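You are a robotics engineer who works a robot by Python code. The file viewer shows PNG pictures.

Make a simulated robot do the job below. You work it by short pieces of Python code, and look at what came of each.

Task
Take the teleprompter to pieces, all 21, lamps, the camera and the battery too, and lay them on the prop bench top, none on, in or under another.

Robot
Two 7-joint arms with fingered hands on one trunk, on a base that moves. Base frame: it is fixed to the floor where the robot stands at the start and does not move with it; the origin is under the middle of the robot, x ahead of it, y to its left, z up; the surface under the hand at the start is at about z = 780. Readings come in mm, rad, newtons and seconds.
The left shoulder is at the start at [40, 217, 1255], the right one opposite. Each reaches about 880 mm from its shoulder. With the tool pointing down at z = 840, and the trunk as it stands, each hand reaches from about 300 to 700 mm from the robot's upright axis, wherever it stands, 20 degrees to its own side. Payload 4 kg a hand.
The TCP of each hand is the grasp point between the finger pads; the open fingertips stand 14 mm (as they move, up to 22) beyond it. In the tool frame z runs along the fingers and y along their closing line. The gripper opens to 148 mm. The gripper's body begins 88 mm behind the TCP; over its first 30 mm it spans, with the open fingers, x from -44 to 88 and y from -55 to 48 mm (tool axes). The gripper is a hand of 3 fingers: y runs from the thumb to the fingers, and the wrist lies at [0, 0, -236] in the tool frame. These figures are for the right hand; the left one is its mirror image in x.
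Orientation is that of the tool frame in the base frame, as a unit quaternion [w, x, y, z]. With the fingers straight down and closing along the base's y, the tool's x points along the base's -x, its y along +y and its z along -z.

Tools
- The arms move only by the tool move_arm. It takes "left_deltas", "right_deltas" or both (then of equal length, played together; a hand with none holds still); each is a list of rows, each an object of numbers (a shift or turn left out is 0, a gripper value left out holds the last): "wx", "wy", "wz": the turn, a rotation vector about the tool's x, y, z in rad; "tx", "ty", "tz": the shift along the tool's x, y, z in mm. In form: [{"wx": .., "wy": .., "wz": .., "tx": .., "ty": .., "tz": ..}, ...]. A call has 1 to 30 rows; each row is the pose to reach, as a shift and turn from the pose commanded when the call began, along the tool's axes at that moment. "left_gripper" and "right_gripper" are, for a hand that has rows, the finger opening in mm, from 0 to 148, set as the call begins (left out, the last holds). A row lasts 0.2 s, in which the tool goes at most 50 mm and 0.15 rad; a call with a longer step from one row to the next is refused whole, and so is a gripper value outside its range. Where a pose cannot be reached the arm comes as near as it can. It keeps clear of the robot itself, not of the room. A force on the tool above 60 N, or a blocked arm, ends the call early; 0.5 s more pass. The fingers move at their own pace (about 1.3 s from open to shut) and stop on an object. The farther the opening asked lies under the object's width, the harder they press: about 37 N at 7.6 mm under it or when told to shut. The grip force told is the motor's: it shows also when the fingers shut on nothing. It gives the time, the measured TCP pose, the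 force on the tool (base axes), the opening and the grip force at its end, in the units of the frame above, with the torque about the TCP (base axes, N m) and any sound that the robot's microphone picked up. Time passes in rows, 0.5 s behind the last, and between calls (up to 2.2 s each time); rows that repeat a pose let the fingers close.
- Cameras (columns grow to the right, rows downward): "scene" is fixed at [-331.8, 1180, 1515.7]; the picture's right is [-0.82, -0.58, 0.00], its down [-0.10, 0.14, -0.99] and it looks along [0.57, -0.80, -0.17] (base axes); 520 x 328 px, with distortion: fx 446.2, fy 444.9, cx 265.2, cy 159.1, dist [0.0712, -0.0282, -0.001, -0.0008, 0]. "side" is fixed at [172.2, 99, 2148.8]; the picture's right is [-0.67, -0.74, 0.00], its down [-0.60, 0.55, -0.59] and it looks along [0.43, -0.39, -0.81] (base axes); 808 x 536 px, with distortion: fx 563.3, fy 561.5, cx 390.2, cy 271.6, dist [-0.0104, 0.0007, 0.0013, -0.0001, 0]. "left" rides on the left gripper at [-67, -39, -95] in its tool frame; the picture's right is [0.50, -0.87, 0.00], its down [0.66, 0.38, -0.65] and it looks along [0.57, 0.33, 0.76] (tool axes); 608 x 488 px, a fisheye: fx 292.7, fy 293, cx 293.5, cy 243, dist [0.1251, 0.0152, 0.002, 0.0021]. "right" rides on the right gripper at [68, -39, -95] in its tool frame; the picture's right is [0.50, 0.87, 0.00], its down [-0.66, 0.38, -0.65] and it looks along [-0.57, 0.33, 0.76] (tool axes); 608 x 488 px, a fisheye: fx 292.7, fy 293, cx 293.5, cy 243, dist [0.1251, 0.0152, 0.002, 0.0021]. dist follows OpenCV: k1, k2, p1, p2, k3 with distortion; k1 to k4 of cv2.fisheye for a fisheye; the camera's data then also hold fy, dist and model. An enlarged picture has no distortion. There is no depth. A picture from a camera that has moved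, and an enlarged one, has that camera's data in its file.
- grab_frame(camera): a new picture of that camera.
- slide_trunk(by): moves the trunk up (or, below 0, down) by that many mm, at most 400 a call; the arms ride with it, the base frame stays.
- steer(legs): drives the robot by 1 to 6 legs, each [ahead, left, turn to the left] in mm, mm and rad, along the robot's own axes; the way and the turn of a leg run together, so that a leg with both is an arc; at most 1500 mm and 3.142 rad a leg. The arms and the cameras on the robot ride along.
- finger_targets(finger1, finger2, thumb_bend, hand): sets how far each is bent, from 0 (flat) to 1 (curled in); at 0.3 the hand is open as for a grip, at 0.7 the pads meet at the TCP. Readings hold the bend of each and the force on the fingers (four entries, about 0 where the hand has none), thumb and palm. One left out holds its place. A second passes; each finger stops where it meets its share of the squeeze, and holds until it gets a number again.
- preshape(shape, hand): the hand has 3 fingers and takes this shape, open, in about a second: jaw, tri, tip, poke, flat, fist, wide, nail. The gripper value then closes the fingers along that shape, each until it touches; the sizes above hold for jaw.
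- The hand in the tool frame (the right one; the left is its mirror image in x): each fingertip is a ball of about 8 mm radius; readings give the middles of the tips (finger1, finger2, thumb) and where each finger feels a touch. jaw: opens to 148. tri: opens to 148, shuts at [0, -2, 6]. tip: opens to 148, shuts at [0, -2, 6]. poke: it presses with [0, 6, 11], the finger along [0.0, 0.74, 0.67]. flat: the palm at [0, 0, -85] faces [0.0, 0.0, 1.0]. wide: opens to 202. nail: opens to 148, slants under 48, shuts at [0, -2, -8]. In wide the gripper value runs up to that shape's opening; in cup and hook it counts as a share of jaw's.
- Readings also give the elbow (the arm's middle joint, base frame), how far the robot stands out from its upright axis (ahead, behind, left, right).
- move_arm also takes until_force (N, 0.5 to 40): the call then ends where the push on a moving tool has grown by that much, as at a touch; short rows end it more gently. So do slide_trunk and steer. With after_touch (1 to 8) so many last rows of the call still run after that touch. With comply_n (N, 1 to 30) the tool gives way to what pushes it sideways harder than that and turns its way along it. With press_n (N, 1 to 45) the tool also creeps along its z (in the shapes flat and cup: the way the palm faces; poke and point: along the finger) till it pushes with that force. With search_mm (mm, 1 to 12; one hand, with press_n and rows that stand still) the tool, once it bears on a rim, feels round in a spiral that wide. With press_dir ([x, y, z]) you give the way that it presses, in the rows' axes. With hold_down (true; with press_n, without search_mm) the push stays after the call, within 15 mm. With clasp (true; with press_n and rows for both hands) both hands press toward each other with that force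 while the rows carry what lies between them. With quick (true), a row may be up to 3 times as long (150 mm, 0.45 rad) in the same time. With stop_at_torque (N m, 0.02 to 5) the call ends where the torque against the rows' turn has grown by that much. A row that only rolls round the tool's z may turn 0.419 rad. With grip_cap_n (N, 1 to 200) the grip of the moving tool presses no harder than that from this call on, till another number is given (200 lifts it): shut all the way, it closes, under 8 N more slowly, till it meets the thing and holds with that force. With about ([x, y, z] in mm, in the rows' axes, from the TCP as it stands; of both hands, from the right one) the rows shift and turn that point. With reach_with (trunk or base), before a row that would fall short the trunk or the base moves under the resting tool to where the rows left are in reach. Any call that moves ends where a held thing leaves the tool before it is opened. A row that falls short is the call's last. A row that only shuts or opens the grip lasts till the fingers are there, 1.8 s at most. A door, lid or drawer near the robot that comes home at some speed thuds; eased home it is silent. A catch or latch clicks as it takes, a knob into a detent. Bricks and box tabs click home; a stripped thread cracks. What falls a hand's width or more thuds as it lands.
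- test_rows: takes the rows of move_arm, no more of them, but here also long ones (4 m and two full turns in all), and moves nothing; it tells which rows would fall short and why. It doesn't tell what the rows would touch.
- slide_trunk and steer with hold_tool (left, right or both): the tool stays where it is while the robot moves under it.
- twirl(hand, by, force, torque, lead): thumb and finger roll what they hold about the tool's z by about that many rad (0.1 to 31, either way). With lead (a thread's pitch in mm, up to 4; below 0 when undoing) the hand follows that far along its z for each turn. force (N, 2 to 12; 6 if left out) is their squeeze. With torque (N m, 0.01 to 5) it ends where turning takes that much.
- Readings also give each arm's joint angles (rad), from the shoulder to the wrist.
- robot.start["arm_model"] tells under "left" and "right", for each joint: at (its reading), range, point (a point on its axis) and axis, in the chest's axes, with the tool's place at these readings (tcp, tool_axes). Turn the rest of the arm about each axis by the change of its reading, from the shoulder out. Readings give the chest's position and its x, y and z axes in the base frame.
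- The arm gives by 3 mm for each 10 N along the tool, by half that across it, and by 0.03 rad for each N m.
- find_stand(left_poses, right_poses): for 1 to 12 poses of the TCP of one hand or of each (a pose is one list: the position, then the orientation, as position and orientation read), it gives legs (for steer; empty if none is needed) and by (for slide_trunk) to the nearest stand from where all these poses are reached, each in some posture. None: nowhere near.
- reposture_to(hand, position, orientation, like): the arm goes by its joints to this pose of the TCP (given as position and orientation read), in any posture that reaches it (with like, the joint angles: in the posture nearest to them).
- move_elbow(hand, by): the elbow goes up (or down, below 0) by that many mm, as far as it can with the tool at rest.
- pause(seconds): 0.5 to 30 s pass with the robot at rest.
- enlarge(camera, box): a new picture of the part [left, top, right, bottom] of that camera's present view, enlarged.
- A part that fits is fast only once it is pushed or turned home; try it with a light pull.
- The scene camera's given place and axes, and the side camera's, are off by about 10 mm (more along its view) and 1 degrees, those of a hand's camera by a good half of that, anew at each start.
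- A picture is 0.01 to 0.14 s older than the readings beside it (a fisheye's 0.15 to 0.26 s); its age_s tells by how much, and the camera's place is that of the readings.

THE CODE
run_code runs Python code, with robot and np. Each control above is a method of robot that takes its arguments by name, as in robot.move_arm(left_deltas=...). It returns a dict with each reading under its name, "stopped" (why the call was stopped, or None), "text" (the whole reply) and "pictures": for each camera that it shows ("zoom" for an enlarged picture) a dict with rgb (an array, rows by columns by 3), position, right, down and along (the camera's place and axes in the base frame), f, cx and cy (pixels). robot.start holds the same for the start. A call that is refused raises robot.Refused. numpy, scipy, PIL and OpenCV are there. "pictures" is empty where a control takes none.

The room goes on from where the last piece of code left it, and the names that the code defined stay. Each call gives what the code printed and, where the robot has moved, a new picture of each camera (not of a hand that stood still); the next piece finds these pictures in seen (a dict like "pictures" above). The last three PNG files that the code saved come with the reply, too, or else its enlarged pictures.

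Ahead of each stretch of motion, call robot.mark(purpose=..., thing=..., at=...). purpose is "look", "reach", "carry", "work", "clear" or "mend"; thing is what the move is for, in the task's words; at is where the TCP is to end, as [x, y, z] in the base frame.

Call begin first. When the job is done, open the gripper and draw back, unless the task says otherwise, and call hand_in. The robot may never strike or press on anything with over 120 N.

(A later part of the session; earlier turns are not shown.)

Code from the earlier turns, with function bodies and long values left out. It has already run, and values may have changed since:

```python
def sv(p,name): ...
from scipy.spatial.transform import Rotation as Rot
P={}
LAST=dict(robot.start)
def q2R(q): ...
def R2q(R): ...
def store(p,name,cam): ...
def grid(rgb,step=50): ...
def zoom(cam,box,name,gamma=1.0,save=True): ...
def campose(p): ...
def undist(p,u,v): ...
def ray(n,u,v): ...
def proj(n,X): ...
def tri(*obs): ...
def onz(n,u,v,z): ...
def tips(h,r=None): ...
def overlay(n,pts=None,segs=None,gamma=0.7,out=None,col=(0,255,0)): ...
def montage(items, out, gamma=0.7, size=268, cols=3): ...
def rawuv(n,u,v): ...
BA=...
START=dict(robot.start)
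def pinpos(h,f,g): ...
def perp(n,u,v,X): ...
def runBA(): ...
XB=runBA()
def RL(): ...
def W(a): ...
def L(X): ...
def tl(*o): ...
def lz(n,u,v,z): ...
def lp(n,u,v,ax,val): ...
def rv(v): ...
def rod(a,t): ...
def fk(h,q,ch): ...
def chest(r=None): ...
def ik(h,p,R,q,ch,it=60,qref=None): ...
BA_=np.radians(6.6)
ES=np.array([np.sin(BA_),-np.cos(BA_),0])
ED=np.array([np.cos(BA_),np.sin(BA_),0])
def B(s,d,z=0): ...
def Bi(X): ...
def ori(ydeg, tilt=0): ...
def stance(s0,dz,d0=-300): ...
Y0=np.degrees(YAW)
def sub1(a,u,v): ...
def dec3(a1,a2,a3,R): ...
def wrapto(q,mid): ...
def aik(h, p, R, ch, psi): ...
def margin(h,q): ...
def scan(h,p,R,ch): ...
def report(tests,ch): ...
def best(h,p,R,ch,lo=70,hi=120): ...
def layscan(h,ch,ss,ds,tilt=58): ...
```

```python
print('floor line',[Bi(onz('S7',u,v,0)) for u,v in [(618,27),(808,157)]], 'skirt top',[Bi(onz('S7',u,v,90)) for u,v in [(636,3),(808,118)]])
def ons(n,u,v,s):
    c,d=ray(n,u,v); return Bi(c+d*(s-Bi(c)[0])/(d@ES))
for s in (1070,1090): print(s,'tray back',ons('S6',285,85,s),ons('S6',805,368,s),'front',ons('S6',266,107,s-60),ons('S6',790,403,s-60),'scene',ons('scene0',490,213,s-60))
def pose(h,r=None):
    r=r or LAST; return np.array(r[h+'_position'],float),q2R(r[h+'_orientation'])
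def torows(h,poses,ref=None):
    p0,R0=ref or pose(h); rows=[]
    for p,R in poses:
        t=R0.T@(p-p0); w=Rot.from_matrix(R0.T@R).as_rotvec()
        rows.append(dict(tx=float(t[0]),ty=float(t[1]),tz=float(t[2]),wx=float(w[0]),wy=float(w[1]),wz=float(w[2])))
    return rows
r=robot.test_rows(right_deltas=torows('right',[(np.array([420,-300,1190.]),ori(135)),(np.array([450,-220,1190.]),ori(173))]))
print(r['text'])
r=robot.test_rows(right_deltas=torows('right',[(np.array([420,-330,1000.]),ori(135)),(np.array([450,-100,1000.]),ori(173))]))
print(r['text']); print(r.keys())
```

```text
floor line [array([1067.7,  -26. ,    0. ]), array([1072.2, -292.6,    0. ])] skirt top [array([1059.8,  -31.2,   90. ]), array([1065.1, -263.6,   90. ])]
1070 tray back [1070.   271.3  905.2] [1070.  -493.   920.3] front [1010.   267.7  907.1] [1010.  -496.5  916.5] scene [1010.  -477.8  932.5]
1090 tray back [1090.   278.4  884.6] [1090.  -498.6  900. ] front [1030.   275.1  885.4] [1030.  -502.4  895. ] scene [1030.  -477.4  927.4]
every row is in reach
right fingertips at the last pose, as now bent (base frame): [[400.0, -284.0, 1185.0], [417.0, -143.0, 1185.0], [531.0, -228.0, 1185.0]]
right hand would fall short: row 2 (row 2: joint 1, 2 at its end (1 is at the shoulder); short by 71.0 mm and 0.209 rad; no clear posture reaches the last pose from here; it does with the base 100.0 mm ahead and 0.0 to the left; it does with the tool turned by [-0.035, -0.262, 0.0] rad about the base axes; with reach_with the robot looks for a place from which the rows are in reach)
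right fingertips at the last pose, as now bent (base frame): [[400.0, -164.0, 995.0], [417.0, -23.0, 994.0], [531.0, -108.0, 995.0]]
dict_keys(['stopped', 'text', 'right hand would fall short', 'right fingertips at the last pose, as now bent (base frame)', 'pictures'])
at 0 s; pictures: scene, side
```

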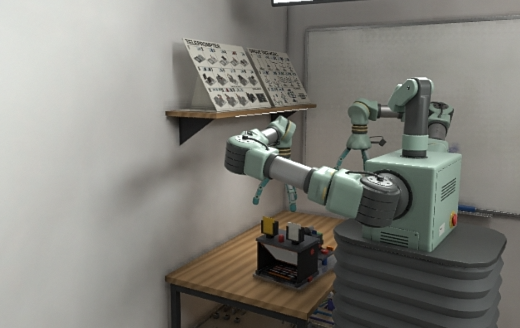

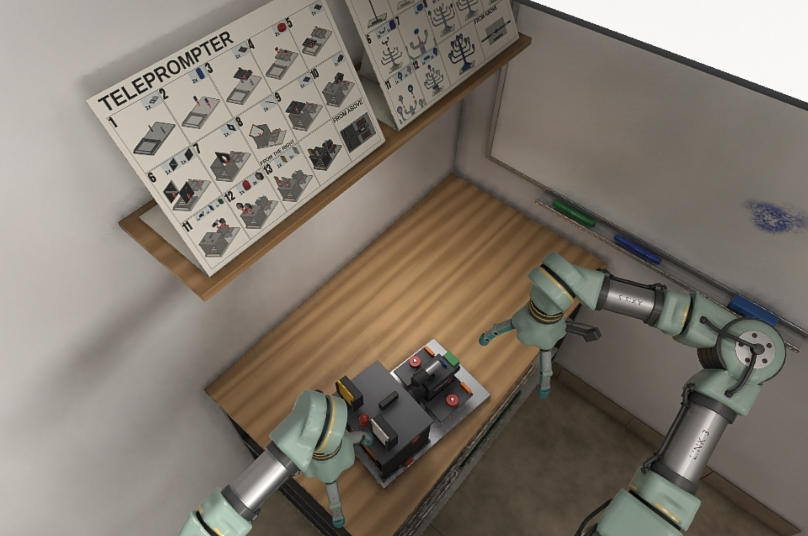

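```python
def slerp(A,Bq,t):
    return (A[0]+(Bq[0]-A[0])*t, A[1]@rv(Rot.from_matrix(A[1].T@Bq[1]).as_rotvec()*t))
def pdist(A,Bq): return np.linalg.norm(A[0]-Bq[0]),np.linalg.norm(Rot.from_matrix(A[1].T@Bq[1]).as_rotvec())
def path(start,wps,acc=0.34,wmax=0.135):
    # wps: (p,R,blend mm,speed mm/row); flowing path with rounded corners and eased ends
    nodes=[start]+[(np.array(w[0],float),w[1]) for w in wps]; bl=[0]+[w[2] if len(w)>2 else 0 for w in wps]; bl[-1]=0
    sp=[w[3] if len(w)>3 else 45 for w in wps]
    ln=[max(pdist(a,b)[0],pdist(a,b)[1]*100,1e-6) for a,b in zip(nodes,nodes[1:])]
    fi=[min(bl[i+1]/ln[i],1 if i==0 else .5) for i in range(len(ln))]; fo=[min(bl[i]/ln[i],1 if i==len(ln)-1 else .5) for i in range(len(ln))]
    for i in range(len(ln)):
        s=fi[i]+fo[i]
        if s>1: fi[i]/=s; fo[i]/=s
    D=[start];V=[sp[0]]
    for i in range(len(ln)):
        n=int(ln[i]*(1-fi[i]-fo[i])/2)+3
        for t in np.linspace(fo[i],1-fi[i],n)[1:]: D.append(slerp(nodes[i],nodes[i+1],t)); V.append(sp[i])
        if i<len(ln)-1 and bl[i+1]>0:
            a=slerp(nodes[i],nodes[i+1],1-fi[i]); c=slerp(nodes[i+1],nodes[i+2],fo[i+1])
            for t in np.linspace(0,1,40)[1:]:
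                D.append(slerp(slerp(a,nodes[i+1],t),slerp(nodes[i+1],c,t),t)); V.append(sp[i]*(1-t)+sp[i+1]*t)
    ds=np.array([max(pdist(a,b)[0]/45,pdist(a,b)[1]/wmax,1e-7) for a,b in zip(D,D[1:])])
    v=np.minimum(np.array(V)/45,1.); v[0]=v[-1]=0.04
    for i in range(1,len(v)): v[i]=min(v[i],np.sqrt(v[i-1]**2+2*acc*ds[i-1]))
    for i in range(len(v)-2,-1,-1): v[i]=min(v[i],np.sqrt(v[i+1]**2+2*acc*ds[i]))
    T=np.r_[0,np.cumsum(2*ds/(v[1:]+v[:-1]))]; n=int(np.ceil(T[-1])); out=[]
    for t in np.arange(1,n+1)*T[-1]/n:
        k=min(np.searchsorted(T,t),len(T)-1); out.append(slerp(D[k-1],D[k],min(1,(t-T[k-1])/(T[k]-T[k-1]))))
    return out
LOG=[]
def upd(r,show=None,quiet=False):
    for k,v in r.items():
        if k not in('pictures','text'): LAST[k]=v
    LOG.append({k:v for k,v in r.items() if k!='pictures'})
    if not quiet:
        for h in ([show] if show else ['left','right']):
            print(f"t={r.get('time_s')} {h} loc",L(LAST[h+'_position']),'bench',Bi(LAST[h+'_position']),'F',LAST[h+'_force'],'open',LAST[h+'_opening'],'grip',LAST[h+'_gripper_force'],'ff',LAST[h+'_finger forces'][:5],'stop',r.get('stopped'))
        extra={k:v for k,v in r.items() if k not in START and k not in('pictures','text')}
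        if extra: print('  extra',extra)
    return r
def arm(h): print(h,'q',LAST[h+'_joint angles'],'elbow',Bi(LAST[h+'_elbow']),'tips',LAST[h+'_fingertips'],'chest z',LAST['chest position'][2])
ch=chest(); q0=np.array(LAST['right_joint angles'])
for p in ([430,-330,1180],[450,-300,1160]):
    b=best('right',np.array(p,float),ori(173),ch,90,100); print(b)
    for t in np.linspace(0,1,6):
        pp,RR,pts,_=fk('right',q0+(b[2]-q0)*t,ch); print(t,pp,RR[:,2].round(2).tolist(),pts[3])
```

```text
(np.float64(0.6519290067896841), 90, array([ 2.1,  1. , -1.8,  1.9, -2. ,  2.2,  0.2]))
0.0 [ 357.4 -428.8 1191.7] [0.0, -0.0, -1.0] [ 102.3 -542.7 1408.4]
0.2 [ 325.9 -469.1 1161.5] [0.05, 0.15, -0.99] [  47.9 -571.4 1344.4]
0.4 [ 334.1 -448.4 1119.7] [0.05, 0.32, -0.95] [  58.5 -581.8 1273.4]
0.6000000000000001 [ 370.1 -393.5 1105.3] [-0.0, 0.38, -0.93] [ 119.5 -573.6 1241.1]
0.8 [ 406.5 -342.9 1127. ] [-0.04, 0.27, -0.96] [ 190.9 -549.4 1271.8]
1.0 [ 429.9 -330.  1180. ] [0.0, 0.0, -1.0] [ 226.9 -513.2 1358.3]
(np.float64(0.6718411961801809), 90, array([ 2. ,  1. , -1.7,  1.8, -2. ,  2.1,  0.3]))
0.0 [ 357.4 -428.8 1191.7] [0.0, -0.0, -1.0] [ 102.3 -542.7 1408.4]
0.2 [ 329.2 -468.3 1155.9] [0.05, 0.16, -0.99] [  51.2 -572.5 1339.4]
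0.4 [ 341.1 -444.6 1109.6] [0.05, 0.32, -0.94] [  65.8 -581.6 1264.8]
0.6000000000000001 [ 380.7 -383.4 1091.4] [-0.01, 0.39, -0.92] [ 132.1 -569.9 1229.3]
0.8 [ 420.7 -323.6 1110.1] [-0.05, 0.28, -0.96] [ 211.  -539.9 1257.8]
1.0 [ 449.9 -300.  1160. ] [0.0, 0.0, -1.0] [ 257.5 -496.2 1344.9]
at 0 s; pictures: none, as the robot has not moved
```

```python
def stance(s0,dz,d0=-310): return B(s0,d0,1253.3+dz)+ED*4,rv([0,0,BA_])
ch2=stance(380,-170)
report({'left':[('hold',np.array([452.8,-19.5,1140]),ori(90)),('Wup',W([-57,149,1090]),ori(90+Y0)),('Yup',W([58,149,1090]),ori(90+Y0))]+
  [('lay%d_%d'%(d,hd),B(30,d,820),ori(186.6+hd,55)) for d in (55,135,215,295) for hd in (-90,-70,-50)]},ch2)
```

```text
l hold [90, 110] 100 [2.61, 0.88, -2.19, 1.57, -1.81, 2.3, -1.96] elb [-106. -129. 1291.] r 501
l Wup [80, 130] 100 [2.28, 0.72, -1.82, 1.74, -1.75, 2.13, -1.46] elb [ -59.  -44. 1269.] r 465
l Yup [80, 130] 100 [2.1, 0.49, -1.76, 1.21, -1.97, 2.26, -1.81] elb [  15.   21. 1250.] r 565
l lay55_-90 [40, 110] 100 [0.76, 1.44, -1.08, 1.69, -1.1, 1.43, -2.09] elb [-198. -209. 1039.] r 477
l lay55_-70 [30, 100] 100 [-0.72, 1.45, 0.39, 1.91, -1.05, 1.03, -1.71] elb [-203. -273. 1039.] r 426
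l lay55_-50 [20, 90] 90 [-0.86, 1.22, 0.61, 2.15, -1.45, 0.81, -1.08] elb [-188. -337.  993.] r 367
l lay135_-90 [40, 120] 100 [1.24, 1.24, -1.54, 1.39, -1.07, 1.52, -2.17] elb [-175. -132. 1037.] r 535
l lay135_-70 [20, 110] 100 [0.95, 1.41, -1.26, 1.68, -0.97, 1.05, -1.74] elb [-195. -194. 1039.] r 479
l lay135_-50 [20, 90] 90 [-0.16, 1.35, -0.07, 1.95, -1.38, 0.76, -1.06] elb [-195. -254.  999.] r 417
l lay215_-90 [30, 130] 100 [1.33, 0.99, -1.62, 0.97, -1.09, 1.72, -2.33] elb [-128.  -52. 1030.] r 598
l lay215_-70 [20, 120] 100 [1.27, 1.2, -1.57, 1.37, -0.91, 1.15, -1.83] elb [-169. -118. 1037.] r 539
l lay215_-50 [20, 110] 100 [1.14, 1.34, -1.47, 1.7, -1.02, 0.63, -1.24] elb [-187. -166. 1039.] r 475
left lay295_-90 none
l lay295_-70 [20, 130] 100 [1.35, 0.94, -1.63, 0.93, -0.9, 1.35, -2.0] elb [-117.  -38. 1029.] r 603
l lay295_-50 [20, 120] 100 [1.32, 1.13, -1.62, 1.37, -0.89, 0.74, -1.39] elb [-156.  -94. 1037.] r 538
at 0 s; pictures: none, as the robot has not moved
```

```python
def mark(purpose,thing,at): robot.mark(purpose=purpose,thing=thing,at=[round(float(x),1) for x in at])
p=np.array([440,-310,1185.]); b=best('right',p,ori(173),chest(),100,100); print(b)
mark('reach','microphone',p)
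r=upd(robot.reposture_to(hand='right',position=p.tolist(),orientation=R2q(ori(173)),like=b[2].tolist()))
arm('right')
zoom('right',[150,0,450,260],'R5',0.7)
```

```text
(np.float64(0.557687295811784), 100, array([ 2.3,  0.9, -2. ,  1.8, -1.8,  2. ,  0.3]))
t=6.3 left loc [ -94.4  286.3 1139.8] bench [  13.8  108.8 1139.8] F [-0.4, 0.0, -0.7] open 147.9 grip 0.1 ff [0.0, 0.1, 0.0, 0.0, 0.1] stop None
t=6.3 right loc [ -98.6   -4.3 1185.2] bench [ 300.7   62.4 1185.2] F [1.0, 0.2, 0.6] open 148.1 grip 0.0 ff [0.1, 0.0, 0.0, 0.0, 0.0] stop None
right q [2.248, 0.951, -1.955, 1.864, -1.826, 2.002, 0.311] elbow [ 463.5 -167.1 1393.6] tips [[71.1, 40.5, 5.5], [-71.5, 41.3, 6.2], [0.0, -81.9, 6.5]] chest z 1255.5
at 6 s; pictures: scene, right, side, R5.png
```

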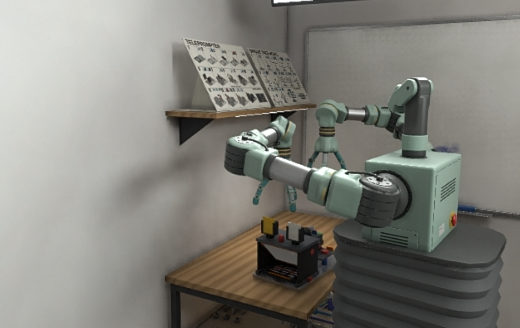

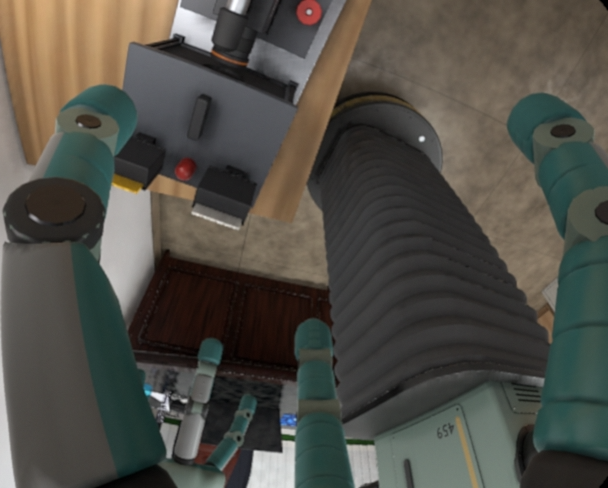

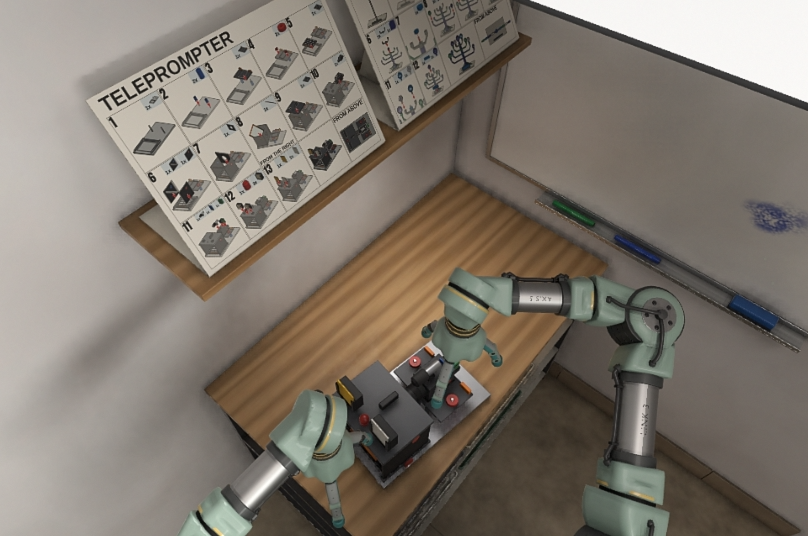

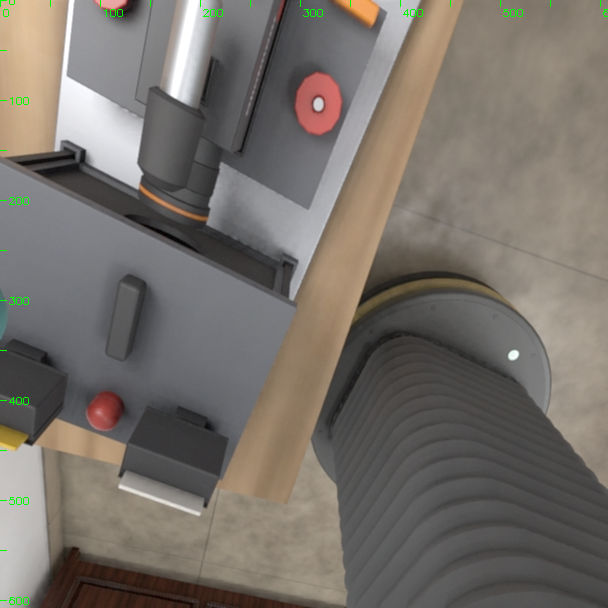

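```python
def box(a0,a1,b0,b1,z0,z1):
    c=np.array([[a,b,z] for a in(a0,a1) for b in(b0,b1) for z in(z0,z1)],float); c=W(c)
    return [(c[i],c[j]) for i in range(8) for j in range(i+1,8) if bin(i^j).count('1')==1]
def crops(cam,names,pts,tag,out,half=16,size=200,cols=5,gamma=0.7):
    r=robot.grab_frame(camera=cam); store(r['pictures'][cam],'raw_'+cam,cam); its=[]
    H,Wd=P['raw_'+cam]['rgb'].shape[:2]
    for k,X in zip(names,pts):
        u,v=proj('raw_'+cam,X)[0]
        if 2<u<Wd-2 and 2<v<H-2: its.append((tag+k,cam,int(np.clip(round(u),half,Wd-half)),int(np.clip(round(v),half,H-half)),half))
    montage(its,out,size=size,cols=cols,gamma=gamma)
    print({i[0]:proj(i[0],pts[names.index(i[0][len(tag):])])[0].round(0).tolist() for i in its})
ks=['roof_nr','roof_fr','roof_nl','stud_n','white_n','bench_nl']
crops('right',ks,[XB[k] for k in ks],'r2_','m1',cols=3,size=240)
```

```text
{'r2_roof_nr': [120.0, 119.0], 'r2_roof_fr': [122.0, 121.0], 'r2_roof_nl': [122.0, 120.0], 'r2_stud_n': [117.0, 104.0], 'r2_white_n': [120.0, 120.0], 'r2_bench_nl': [119.0, 118.0]}
at 6 s; pictures: m1.png
```

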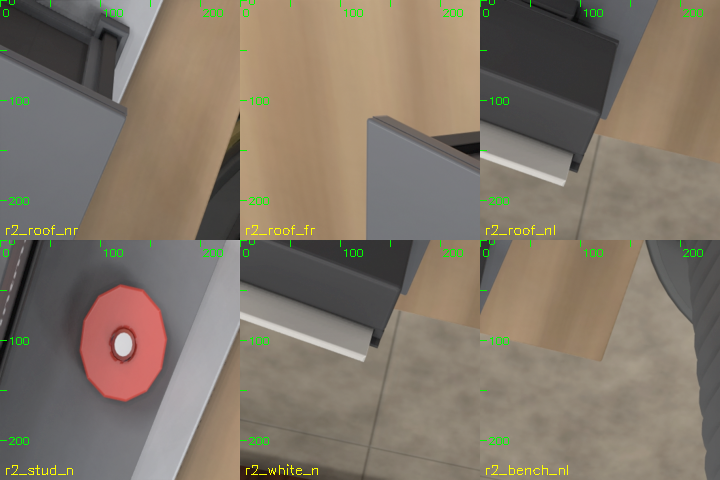

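```python
BA['roof_nr'].append(('r2_roof_nr',126,114)); BA['roof_fr'].append(('r2_roof_fr',127,119)); BA['roof_nl'].append(('r2_roof_nl',126,119))
BA['stud_n'].append(('r2_stud_n',123,104)); BA['white_n'].append(('r2_white_n',124,119)); BA['bench_nl'].append(('r2_bench_nl',122,122))
XB=runBA()
def leg_to(x,y,hd):
    x0,y0,h0=LAST['robot x, y, heading']; dth=hd-h0
    d=rv([0,0,-h0])[:2,:2]@np.array([x-x0,y-y0])
    if abs(dth)>1e-4:   # way and turn run together: an arc
        A=np.array([[np.sin(dth),-(1-np.cos(dth))],[1-np.cos(dth),np.sin(dth)]])/dth; d=np.linalg.solve(A,d)
    return [float(d[0]),float(d[1]),float(dth)]
g=B(350,-312); print(g,LAST['robot x, y, heading']); leg=leg_to(g[0],g[1],BA_); print(leg)
mark('reach','white filter',LAST['left_position'])
r=upd(robot.steer(legs=[leg],hold_tool='left')); print(LAST['robot x, y, heading'],Bi(list(LAST['robot x, y, heading'][:2])+[0]),LAST['stands out']); arm('left'); arm('right')
```

```text
cost 16.589096494014683 pin [ -1.4   7.2 -19. ]
side [-0.3, 0.3, -0.15] [-3.  -0.2 -0.7]
scene [0.15, 0.61, -0.45] [-12.7  -9.5   7.8]
left [-0.3, 0.3, -0.1] [ 2.   2.4 -2.2]
right [-0.05, -1.08, -0.37] [-8.6  1.1 14.4]
base_nr [ 424.8 -485.6  794.2] [0. 0.]
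base_fr [ 638.7 -492.4  794.2] [0. 0.]
base_nl [ 436.2 -127.4  794.3] [0.1 0.1 0.3 0.2]
roof_nr [ 441.1 -283.1  937.3] [0.7 0.6 0.3 1. ]
roof_fr [ 637.4 -289.1  937.3] [0.1 0.4 0.4]
roof_nl [ 445.6 -134.   937.1] [0.6 1.1 0.6 0.1 0.3]
stud_n [ 468.  -380.1  856.9] [0.2 0.2 0.3 0.3]
stud_f [ 603.6 -384.5  857. ] [0.2 0.2]
white_n [ 458.3 -161.2 1021.4] [0.2 0.  0.1 0.4 0.1]
bench_nl [342.3 -19.  776.3] [0.2 0.8 1. ]
[np.float64(2.2), np.float64(1.8), np.float64(3.7), np.float64(0.6), np.float64(0.5), np.float64(0.6), np.float64(0.4), np.float64(0.7)]
[  73.3 -401.5    0. ] [-3.1, 3.3, 0.003]
[52.37930785731133, -408.86058645151337, 0.11219173063162574]
t=15.2 left loc [ -96.7  292.2 1140.7] bench [   7.6  107.4 1140.7] F [-0.1, 0.2, -0.2] open 147.9 grip 0.0 ff [0.0, 0.0, 0.1, 0.0, 0.1] stop None
t=15.2 right loc [  20.3 -347.8 1185.6] bench [ 657.9  129.9 1185.6] F [0.8, -0.2, -0.6] open 148.1 grip 0.1 ff [0.0, 0.1, 0.0, 0.0, 0.0] stop None
[77.7, -400.1, 0.12] [ 349.1 -307.5    0. ] [530.0, 276.0, 602.0, 574.0]
left q [1.969, 1.117, -1.674, 1.974, -2.058, 2.149, -1.56] elbow [-182.9  -95.7 1325.8] tips [[-71.1, 41.7, 5.8], [71.7, 41.5, 6.0], [0.0, -82.3, 6.6]] chest z 1253.2
right q [2.246, 0.951, -1.955, 1.861, -1.826, 2.002, 0.309] elbow [ 844.2  -76.8 1394.4] tips [[71.1, 40.5, 5.5], [-71.5, 41.3, 6.2], [0.0, -81.9, 6.5]] chest z 1253.2
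at 15 s; pictures: scene, right, left, side
```

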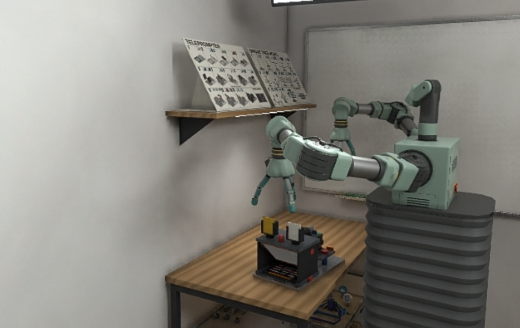

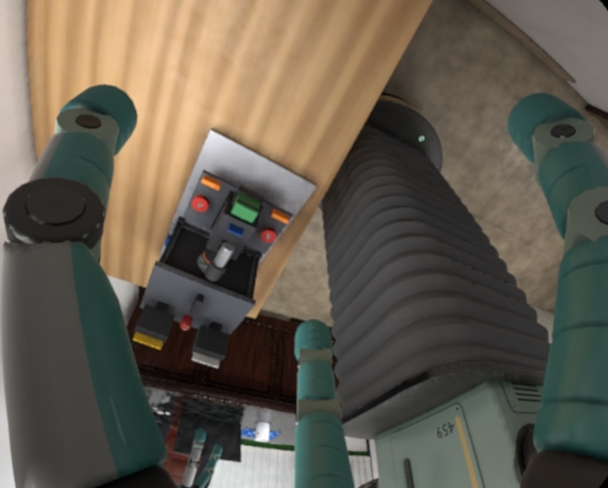

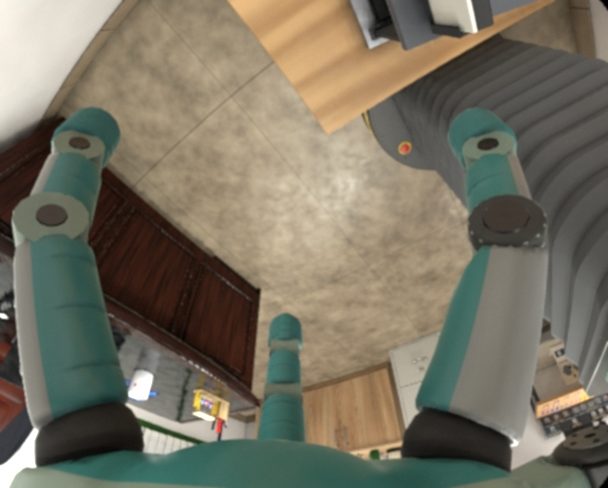

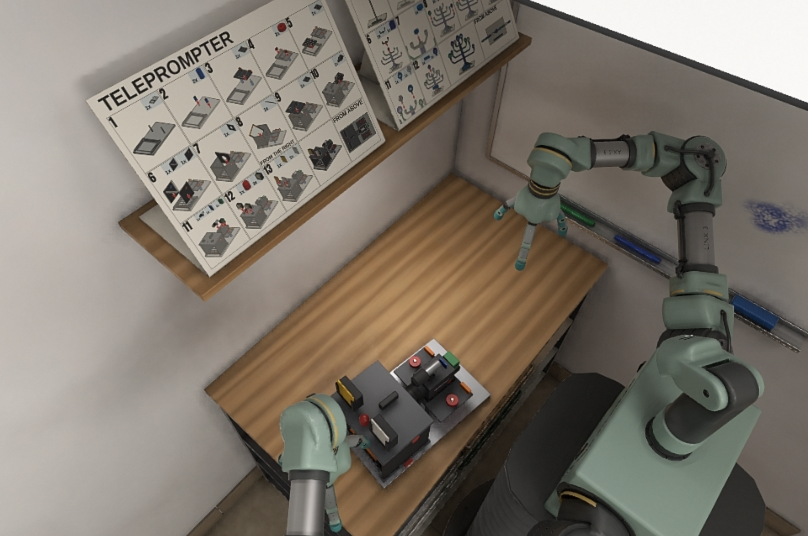

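```python
ks=['base_nr','base_fr','roof_nr','roof_fr','stud_n','stud_f','white_n','bench_nl']
crops('right',ks,[XB[k] for k in ks],'r3_','m1',cols=4,size=220,half=14)
ks=['base_nl','roof_nl','white_n','bench_nl']
crops('left',ks,[XB[k] for k in ks],'l3_','m2',cols=4,size=220,half=14)
zoom('right',[125,160,325,375],'R6',0.5)
```

```text
{'r3_base_nr': [110.0, 110.0], 'r3_base_fr': [109.0, 111.0], 'r3_roof_nr': [109.0, 109.0], 'r3_roof_fr': [110.0, 109.0], 'r3_stud_n': [109.0, 110.0], 'r3_stud_f': [109.0, 111.0], 'r3_white_n': [112.0, 109.0], 'r3_bench_nl': [110.0, 109.0]}
{'l3_base_nl': [107.0, 113.0], 'l3_roof_nl': [107.0, 110.0], 'l3_white_n': [107.0, 112.0], 'l3_bench_nl': [109.0, 111.0]}
at 15 s; pictures: m1.png, m2.png, R6.png
```

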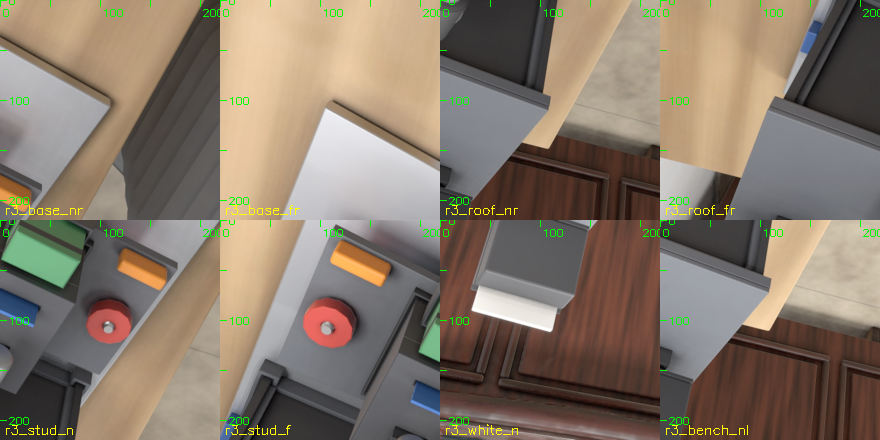

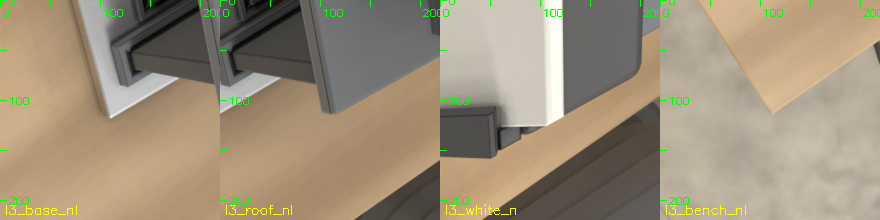

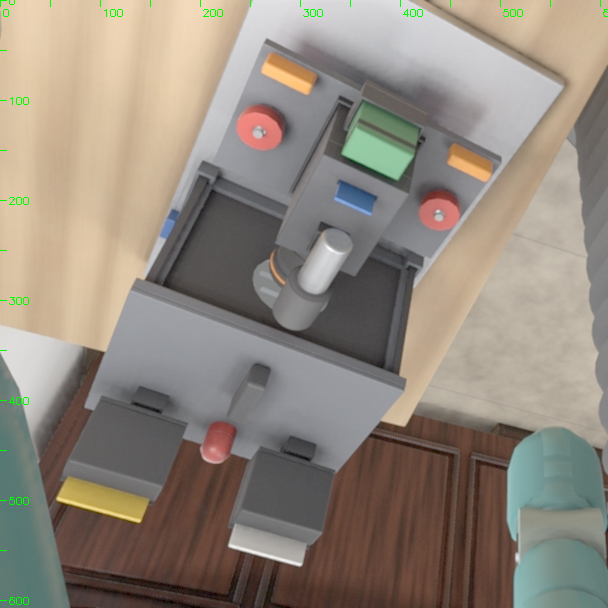

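```python
for k,o in {'base_nr':('r3_base_nr',110,108),'base_fr':('r3_base_fr',106,107),'roof_nr':('r3_roof_nr',109,108),'roof_fr':('r3_roof_fr',108,109),'stud_n':('r3_stud_n',108,108),'stud_f':('r3_stud_f',107,109),'white_n':('r3_white_n',111,111),'bench_nl':('r3_bench_nl',108,111)}.items(): BA[k].append(o)
for k,o in {'base_nl':('l3_base_nl',110,118),'roof_nl':('l3_roof_nl',113,114),'white_n':('l3_white_n',113,121),'bench_nl':('l3_bench_nl',113,114)}.items(): BA[k].append(o)
XB=runBA()
d=XB['base_nl']-XB['base_nr']; YAW=-np.arctan2(d[0],d[1]); Y0=np.degrees(YAW); ORG=(XB['base_nl']+XB['base_fr'])/2; ORG[2]=0
print(YAW,ORG); 
for k in XB: print(k,L(XB[k]))
print('white top',*tl(('S4',500,457),('R2',552,260),('C3',368,122)),*tl(('S4',391,329),('R2',401,363),('C3',265,99)),lz('S4',506,452,1021))
print('lamp top',*tl(('S4',563,431),('R2',481,177),('C3',402,143)),*tl(('S4',444,293),('R2',319,300)))
def simarm(h,poses,q=None,ch=None,psi=97):
    q=np.array(LAST[h+'_joint angles'] if q is None else q); ch=ch or chest(); out=[]
    for p,R in poses:
        c=[(np.abs(x-q).sum()+ 3*abs(ps-psi)/57+(10 if margin(h,x)<0.05 else 0),x) for ps in (psi-30,psi-20,psi-10,psi,psi+10,psi+20,psi+30) for x in aik(h,p,R,ch,np.radians(ps))]
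        if not c: out.append(None); continue
        q=min(c,key=lambda x:x[0])[1]; out.append(q)
    return out
def go(h,wps,grip=None,test=True,acc=0.34,quiet=False,hold=0,**kw):
    ps=path(pose(h),wps,acc=acc); ps+= [ps[-1]]*hold
    if len(ps)>30:
        n=int(np.ceil(len(ps)/30)); m=int(np.ceil(len(ps)/n)); chunks=[ps[i:i+m] for i in range(0,len(ps),m)]
    else: chunks=[ps]
    if test:
        idx=np.unique(np.linspace(0,len(ps)-1,min(30,len(ps))).round().astype(int))
        t=robot.test_rows(**{h+'_deltas':torows(h,[ps[i] for i in idx])})
        if 'every row is in reach' not in t['text']: raise RuntimeError(t['text'])
    for c in chunks:
        a={h+'_deltas':torows(h,c)}
        if grip is not None: a[h+'_gripper']=grip
        r=upd(robot.move_arm(**a,**kw),show=h,quiet=quiet)
        if r['stopped']: break
    return r
mark('reach','white filter',W([-57.5,149,1060]))
r=upd(robot.slide_trunk(by=-170,hold_tool='left')); arm('left'); arm('right')
```

```text
cost 30.133120651472623 pin [ -1.9   6.9 -18.9]
side [-0.34, 0.16, -0.19] [-0.7 -1.3 -2.5]
scene [0.07, 0.45, -0.35] [ -8.8 -12.5  -0.5]
left [-0.19, 0.28, -0.42] [ 2.1  2.6 -1.4]
right [0.03, -0.98, -0.4] [-9.3  1.6 15.1]
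base_nr [ 425.4 -485.9  792.2] [0.1 0.1 0.2]
base_fr [ 640.4 -492.4  792. ] [0.3 0.2 0.3]
base_nl [ 436.3 -126.7  792.4] [0.2 0.2 0.3 0.9 1.1]
roof_nr [ 441.2 -283.   936.4] [0.8 0.6 0.4 0.6 0.8]
roof_fr [ 637.8 -288.5  936.5] [0.2 0.5 0.3 0.3]
roof_nl [ 445.4 -133.6  936.3] [0.7 1.3 0.6 0.9 0.3 1.3]
stud_n [ 468.4 -379.9  855.2] [0.2 0.4 0.2 0.4 0.2]
stud_f [ 604.6 -384.1  855.2] [0.3 0.4 0.2]
white_n [ 458.1 -161.  1021.1] [0.2 0.5 0.1 1.3 0.1 0.6 1. ]
bench_nl [342.5 -19.3 777.6] [1.5 1.5 0.6 1.4 1.2]
[np.float64(2.3), np.float64(1.7), np.float64(3.4), np.float64(1.3), np.float64(0.9), np.float64(1.0), np.float64(0.8), np.float64(0.5)]
-0.03052448559928778 [ 538.3 -309.5    0. ]
base_nr [-107.6 -179.7  792.2]
base_fr [ 107.6 -179.6  792. ]
base_nl [-107.6  179.6  792.4]
roof_nr [-97.9  23.6 936.4]
roof_fr [ 98.8  24.1 936.5]
roof_nl [-98.3 173.  936.3]
stud_n [-67.7 -72.5 855.2]
stud_f [ 68.5 -72.5 855.2]
white_n [ -84.7  146.1 1021.1]
bench_nl [-204.6  284.1  777.6]
white top [ -84.8  147.3 1020.3] [0.1 0.1 0.1] [ -30.3  147.4 1020.2] [0.5 0.6 0.1] [ -85.1  145.  1021. ]
lamp top [ -87.9  123.  1004.8] [0.4 0.6 0.3] [ -27.5  122.7 1005.2] [0.4 0.4]
t=18.4 left loc [ -95.6  294.1 1139.6] bench [   7.2  108.7 1139.6] F [-0.5, 0.3, 0.1] open 147.9 grip 0.0 ff [0.0, 0.1, 0.0, 0.1, 0.0] stop None
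t=18.4 right loc [  21.6 -344.3 1015.6] bench [ 655.8  131.9 1015.6] F [0.8, -1.0, -0.3] open 148.1 grip 0.1 ff [0.0, 0.1, 0.0, 0.1, 0.1] stop None
left q [2.402, 0.932, -1.826, 1.63, -2.068, 2.546, -1.965] elbow [-142.4 -100.9 1257.9] tips [[-71.1, 41.7, 5.8], [71.7, 41.5, 6.0], [0.0, -82.3, 6.6]] chest z 1086.1
right q [2.243, 0.953, -1.957, 1.862, -1.826, 1.995, 0.311] elbow [ 847.6  -78.5 1225.3] tips [[71.1, 40.5, 5.5], [-71.5, 41.3, 6.2], [0.0, -81.9, 6.5]] chest z 1086.1
at 18 s; pictures: scene, right, side
```

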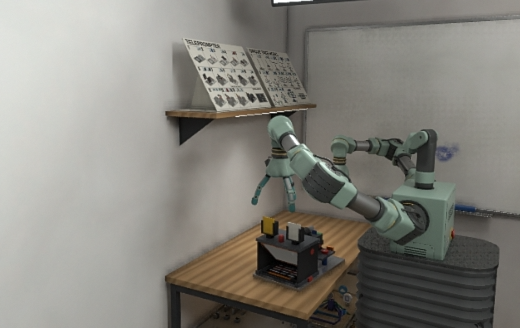

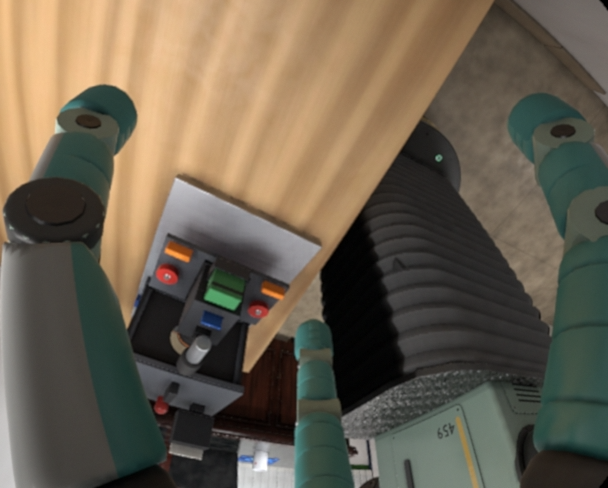

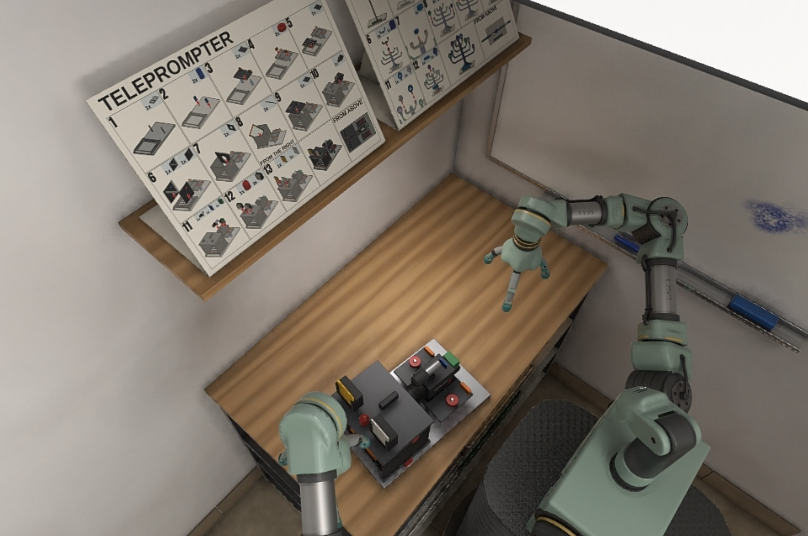

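```python
RLf=ori(90+Y0)
r=go('left',[(W([-57.5,160,1085]),RLf,40),(W([-57.5,149.5,1050]),RLf,0,25)],grip=36); arm('left'); print(LAST['left_bend'],LAST['left_orientation'])
zoom('left',[190,130,400,340],'L2',0.7)
zoom('scene',[260,160,335,245],'C6',0.7)
```

```text
t=21.1 left loc [ -56.7  149.  1051.9] bench [ 156.4  126.1 1051.9] F [0.1, -0.7, 0.1] open 34.8 grip 0.1 ff [0.0, 0.0, 0.0, 0.0, 0.2] stop None
  extra {"left joints allow a turn about the tool's z of": [1.745, -4.712]}
left q [1.99, 0.712, -1.48, 1.855, -1.991, 2.288, -1.34] elbow [ -85.8   -0.  1210.3] tips [[-21.8, 12.5, 6.0], [21.8, 13.2, 5.9], [-0.4, -25.0, 6.8]] chest z 1085.2
[0.61, 0.61, 0.6] [0.002, 0.015, 1.0, -0.001]
at 21 s; pictures: scene, left, side, L2.png, C6.png
```

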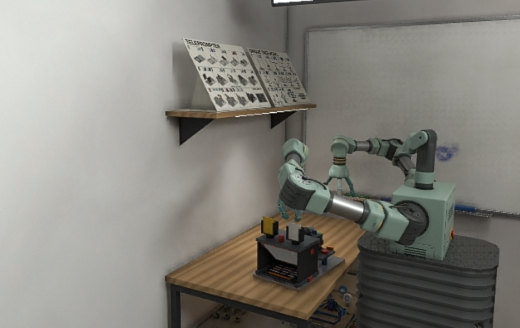

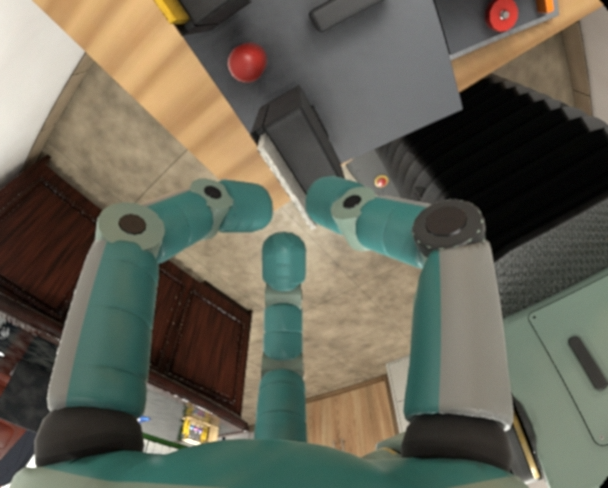

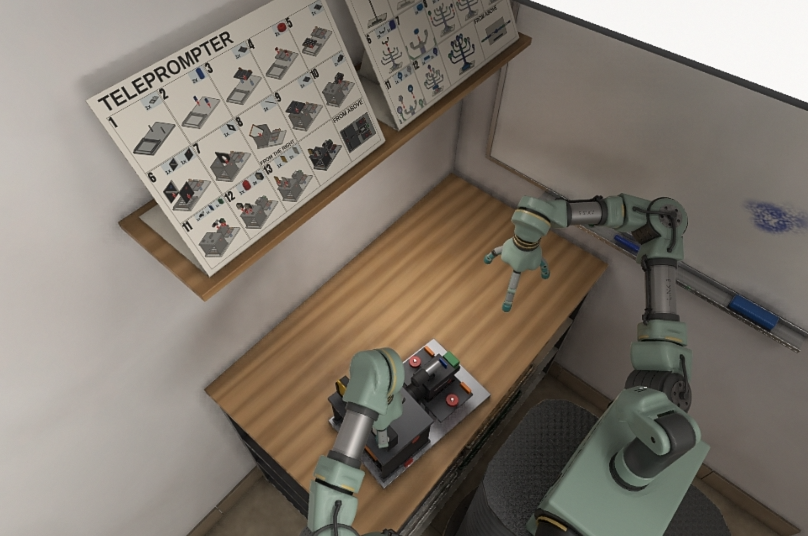

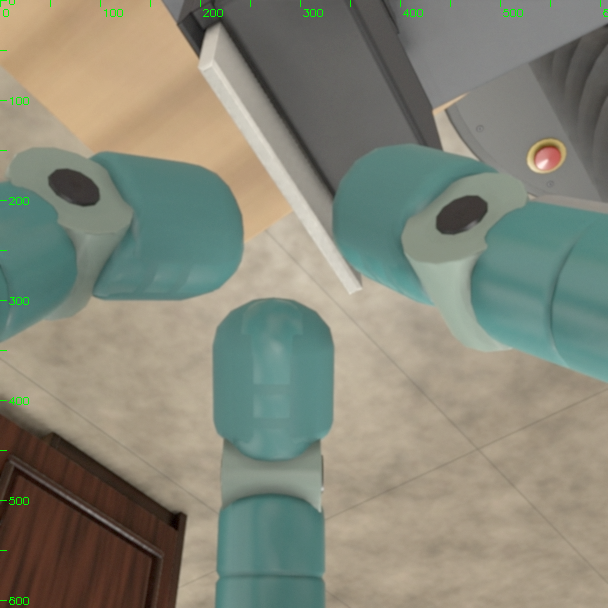

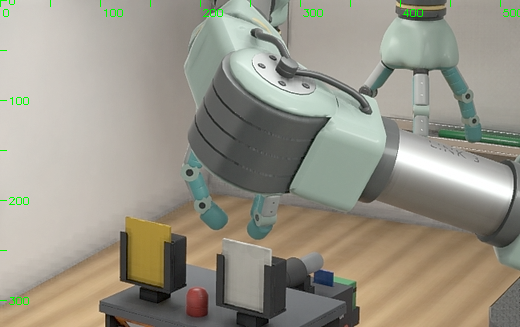

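```python
def snap(cam,name=None):
    r=robot.grab_frame(camera=cam); return store(r['pictures'][cam],name or 'raw_'+cam,cam)
snap('left','l4')
def infinger(n,u,v,h,f,off):
    c,d=ray(n,u,v); c=P[n]['tR'].T@(c-P[n]['tp']); d=P[n]['tR'].T@d
    sx=1 if h=='right' else -1
    e=np.array([[sx*.866,.5,0],[-sx*.866,.5,0],[0,-1,0]][f]); nn=np.array([-e[1],e[0],0])
    if nn@c<0: nn=-nn
    X=c+d*(off-nn@c)/(nn@d); return np.array([X@e,X[2]])
print('distal',infinger('L2',73,187,'left',0,7.5),infinger('L2',461,214,'left',2,7.5))
print('middle',infinger('l4',131,222,'left',0,9),infinger('l4',448,219,'left',2,9))
print('open distal',infinger('left0',79,143,'left',0,7.5),'middle',infinger('left0',52,215,'left',0,9),infinger('left0',506,215,'left',2,9))
print('tip centre',infinger('L2',180,226,'left',0,0),infinger('L2',402,212,'left',2,0))
print('base',infinger('l4',90,455,'left',0,0),infinger('l4',460,455,'left',2,0))
print('width',120/P['L2']['f']*np.linalg.norm(np.array([21.8,13.2,6])-[-67,-39,-95]))
print('filter',lz('L2',199,66,1020.5),lz('L2',213,61,1020.5),lz('L2',354,294,1020.5),lz('L2',362,290,1020.5))
print(*tl(('L2',354,294),('S4',500,457),('C3',368,122)),*tl(('L2',199,66),('S4',391,329),('C3',265,99)))
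print('tally',lz('l4',247,62,953), 'roof',lz('l4',463,111,936.4),'stud',lz('l4',506,15,855.2))
print(L(tips('left')))
```

```text
distal [34.3 -7.6] [ 31.6 -11.2]
middle [ 51.6 -38.4] [ 55.2 -38.6]
open distal [ 79.8 -14.6] middle [ 67.4 -47.4] [ 67.1 -45.7]
tip centre [17.5  5.9] [21.8  6.9]
base [ 39.5 -90.3] [ 38.9 -88.9]
width 21.677107750850507
filter [ -29.6  149.  1020.5] [ -30.   146.5 1020.5] [ -85.2  148.5 1020.5] [ -85.1  146.6 1020.5]
[ -85.   147.9 1020.8] [0.5 0.5 0.2] [ -30.   148.  1020.6] [1.1 0.8 0.6]
tally [  2.6 144.5 953. ] roof [-99.6  23.4 936.4] stud [-67.  -73.3 855.2]
[[ -34.9  161.5 1046. ]
 [ -78.5  162.2 1045.9]
 [ -56.3  124.  1045.2]]
at 21 s; pictures: none, as the robot has not moved
```

```python
def still(h,n=1,grip=None,quiet=False,**kw):
    a={h+'_deltas':[dict(tx=0.)]*n}
    if grip is not None: a[h+'_gripper']=grip
    return upd(robot.move_arm(**a,**kw),show=h,quiet=quiet)
p=W([-57.5,150,1021.5]); mark('reach','white filter',p)
r=go('left',[(p,RLf,0,10)],until_force=2.5)
if not r['stopped']:
    r=still('left',1,0,grip_cap_n=10); arm('left'); print(r['text'])
zoom('left',[190,130,400,340],'L2',0.7)
zoom('scene',[270,200,320,245],'C6',0.7)
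```

```text
t=23.2 left loc [ -57.8  150.6 1021.2] bench [ 154.7  125.2 1021.2] F [1.4, 0.4, -0.1] open 35.9 grip 0.0 ff [0.0, 0.0, 0.0, 0.0, 0.7] stop stopped in row 4 (left hand): the force on the tool changed by as much as was asked; the commanded pose now lies on the row's line, as far along as the tool got
  extra {'left_touch': [None, None, [0.9, -27.7, 15.4]], "left joints allow a turn about the tool's z of": [1.745, -4.712], 'stopped in row 4 (left hand)': "the force on the tool changed by as much as was asked; the commanded pose now lies on the row's line, as far along as the tool got"}
at 23 s; pictures: scene, left, side, L2.png, C6.png
```

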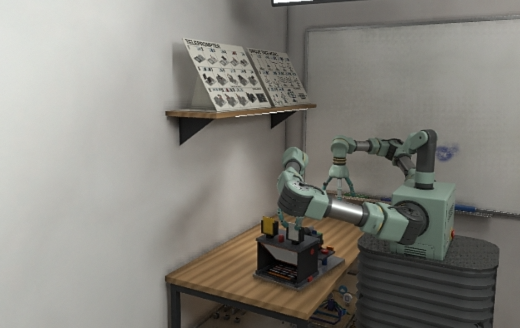

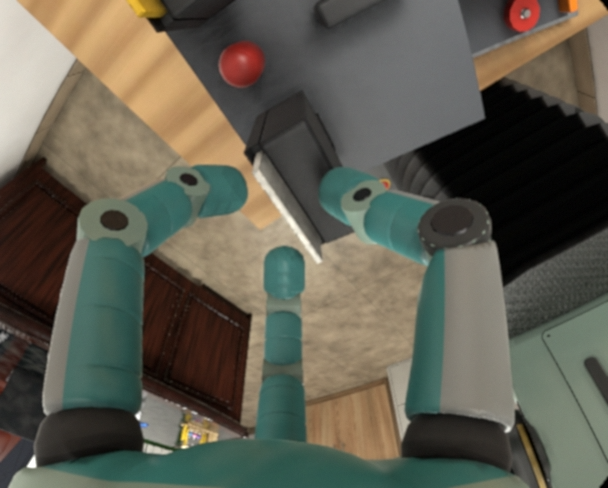

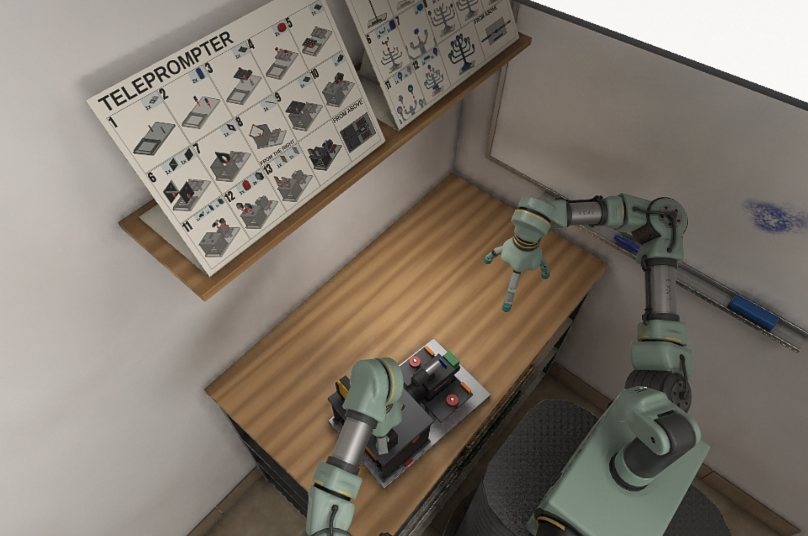

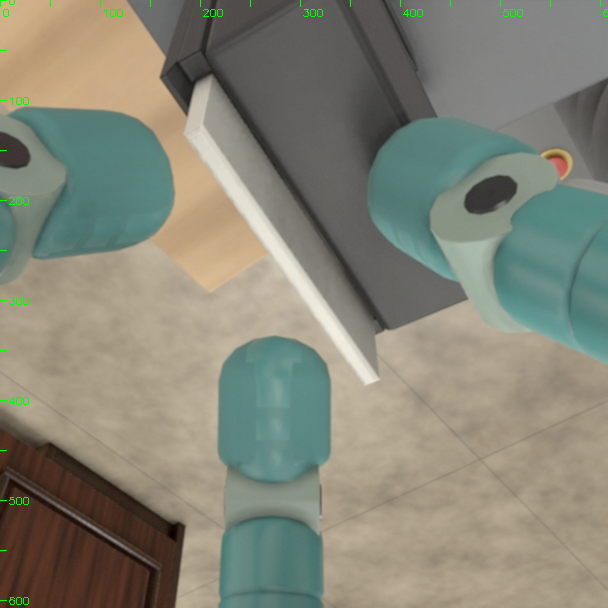

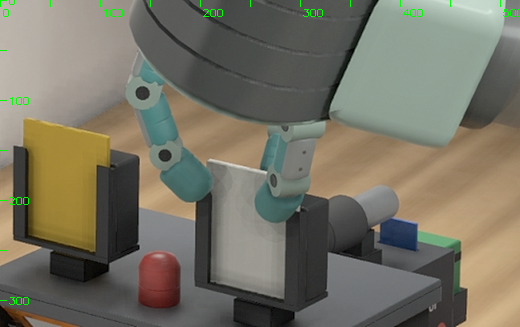

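```python
r=still('left',1,0,grip_cap_n=10); arm('left'); print(r['text'])
zoom('left',[190,130,400,340],'L2',0.7)
```

```text
t=25.0 left loc [ -58.1  150.2 1021.3] bench [ 155.   124.9 1021.3] F [0.7, -0.3, 0.8] open 3.5 grip 10.4 ff [0.0, 0.0, 0.0, 0.0, 11.1] stop None
  extra {'left_mean force': [0.0, -0.42, 1.24], 'left_touch': [None, None, [-0.5, -6.4, 5.6]], 'right_mean force': [0.15, 0.01, 0.03], "left joints allow a turn about the tool's z of": [1.745, -4.712]}
left q [1.929, 0.73, -1.482, 1.909, -2.009, 2.241, -1.288] elbow [ -88.7    3.7 1191.3] tips [[-6.3, 4.1, 6.0], [6.1, 4.4, 5.1], [0.4, -10.7, 5.5]] chest z 1085.2
time_s: 25.0
left_position: [484.9, -157.6, 1021.3]
left_orientation: [-0.002, 0.015, 1.0, 0.003]
left_force: [0.7, -0.3, 0.8]
left_mean force: [0.0, -0.42, 1.24]
left_torque: [-0.02, 0.02, 0.0]
left_opening: 3.5
left_gripper_force: 10.4
left_shape: jaw
left_bend: [0.71, 0.71, 0.68]
left_finger forces: [0.0, 0.0, 0.0, 0.0, 11.1, 0.1]
left_fingertips: [[-6.3, 4.1, 6.0], [6.1, 4.4, 5.1], [0.4, -10.7, 5.5]]
left_touch: [-, -, [-0.5, -6.4, 5.6]]
left_joint angles: [1.929, 0.73, -1.482, 1.909, -2.009, 2.241, -1.288]
left_elbow: [336.5, 70.5, 1191.3]
right_position: [547.8, -656.6, 1015.1]
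right_orientation: [0.002, -0.705, 0.709, 0.0]
right_force: [0.0, -1.0, -0.5]
right_mean force: [0.15, 0.01, 0.03]
right_torque: [0.04, -0.01, 0.01]
right_opening: 148.1
right_gripper_force: 0.1
right_shape: jaw
right_bend: [0.3, 0.3, 0.3]
right_finger forces: [0.0, 0.1, 0.1, 0.1, 0.1, 0.0]
right_fingertips: [[71.1, 40.5, 5.5], [-71.5, 41.3, 6.2], [0.0, -81.9, 6.5]]
right_joint angles: [2.244, 0.953, -1.957, 1.862, -1.826, 1.997, 0.311]
right_elbow: [360.2, -868.5, 1222.1]
left joints allow a turn about the tool's z of: [1.745, -4.712]
trunk travel left (down, up): [-256.0, 250.0]
robot x, y, heading: [77.7, -400.1, 0.12]
stands out: [531.0, 276.0, 503.0, 575.0]
chest position: [79.6, -400.3, 1085.2]
chest axes: [[0.9932, 0.1159, -0.0041], [-0.1159, 0.9933, 0.0006], [0.0041, -0.0001, 1.0]]
at 25 s; pictures: scene, left, side, L2.png
```

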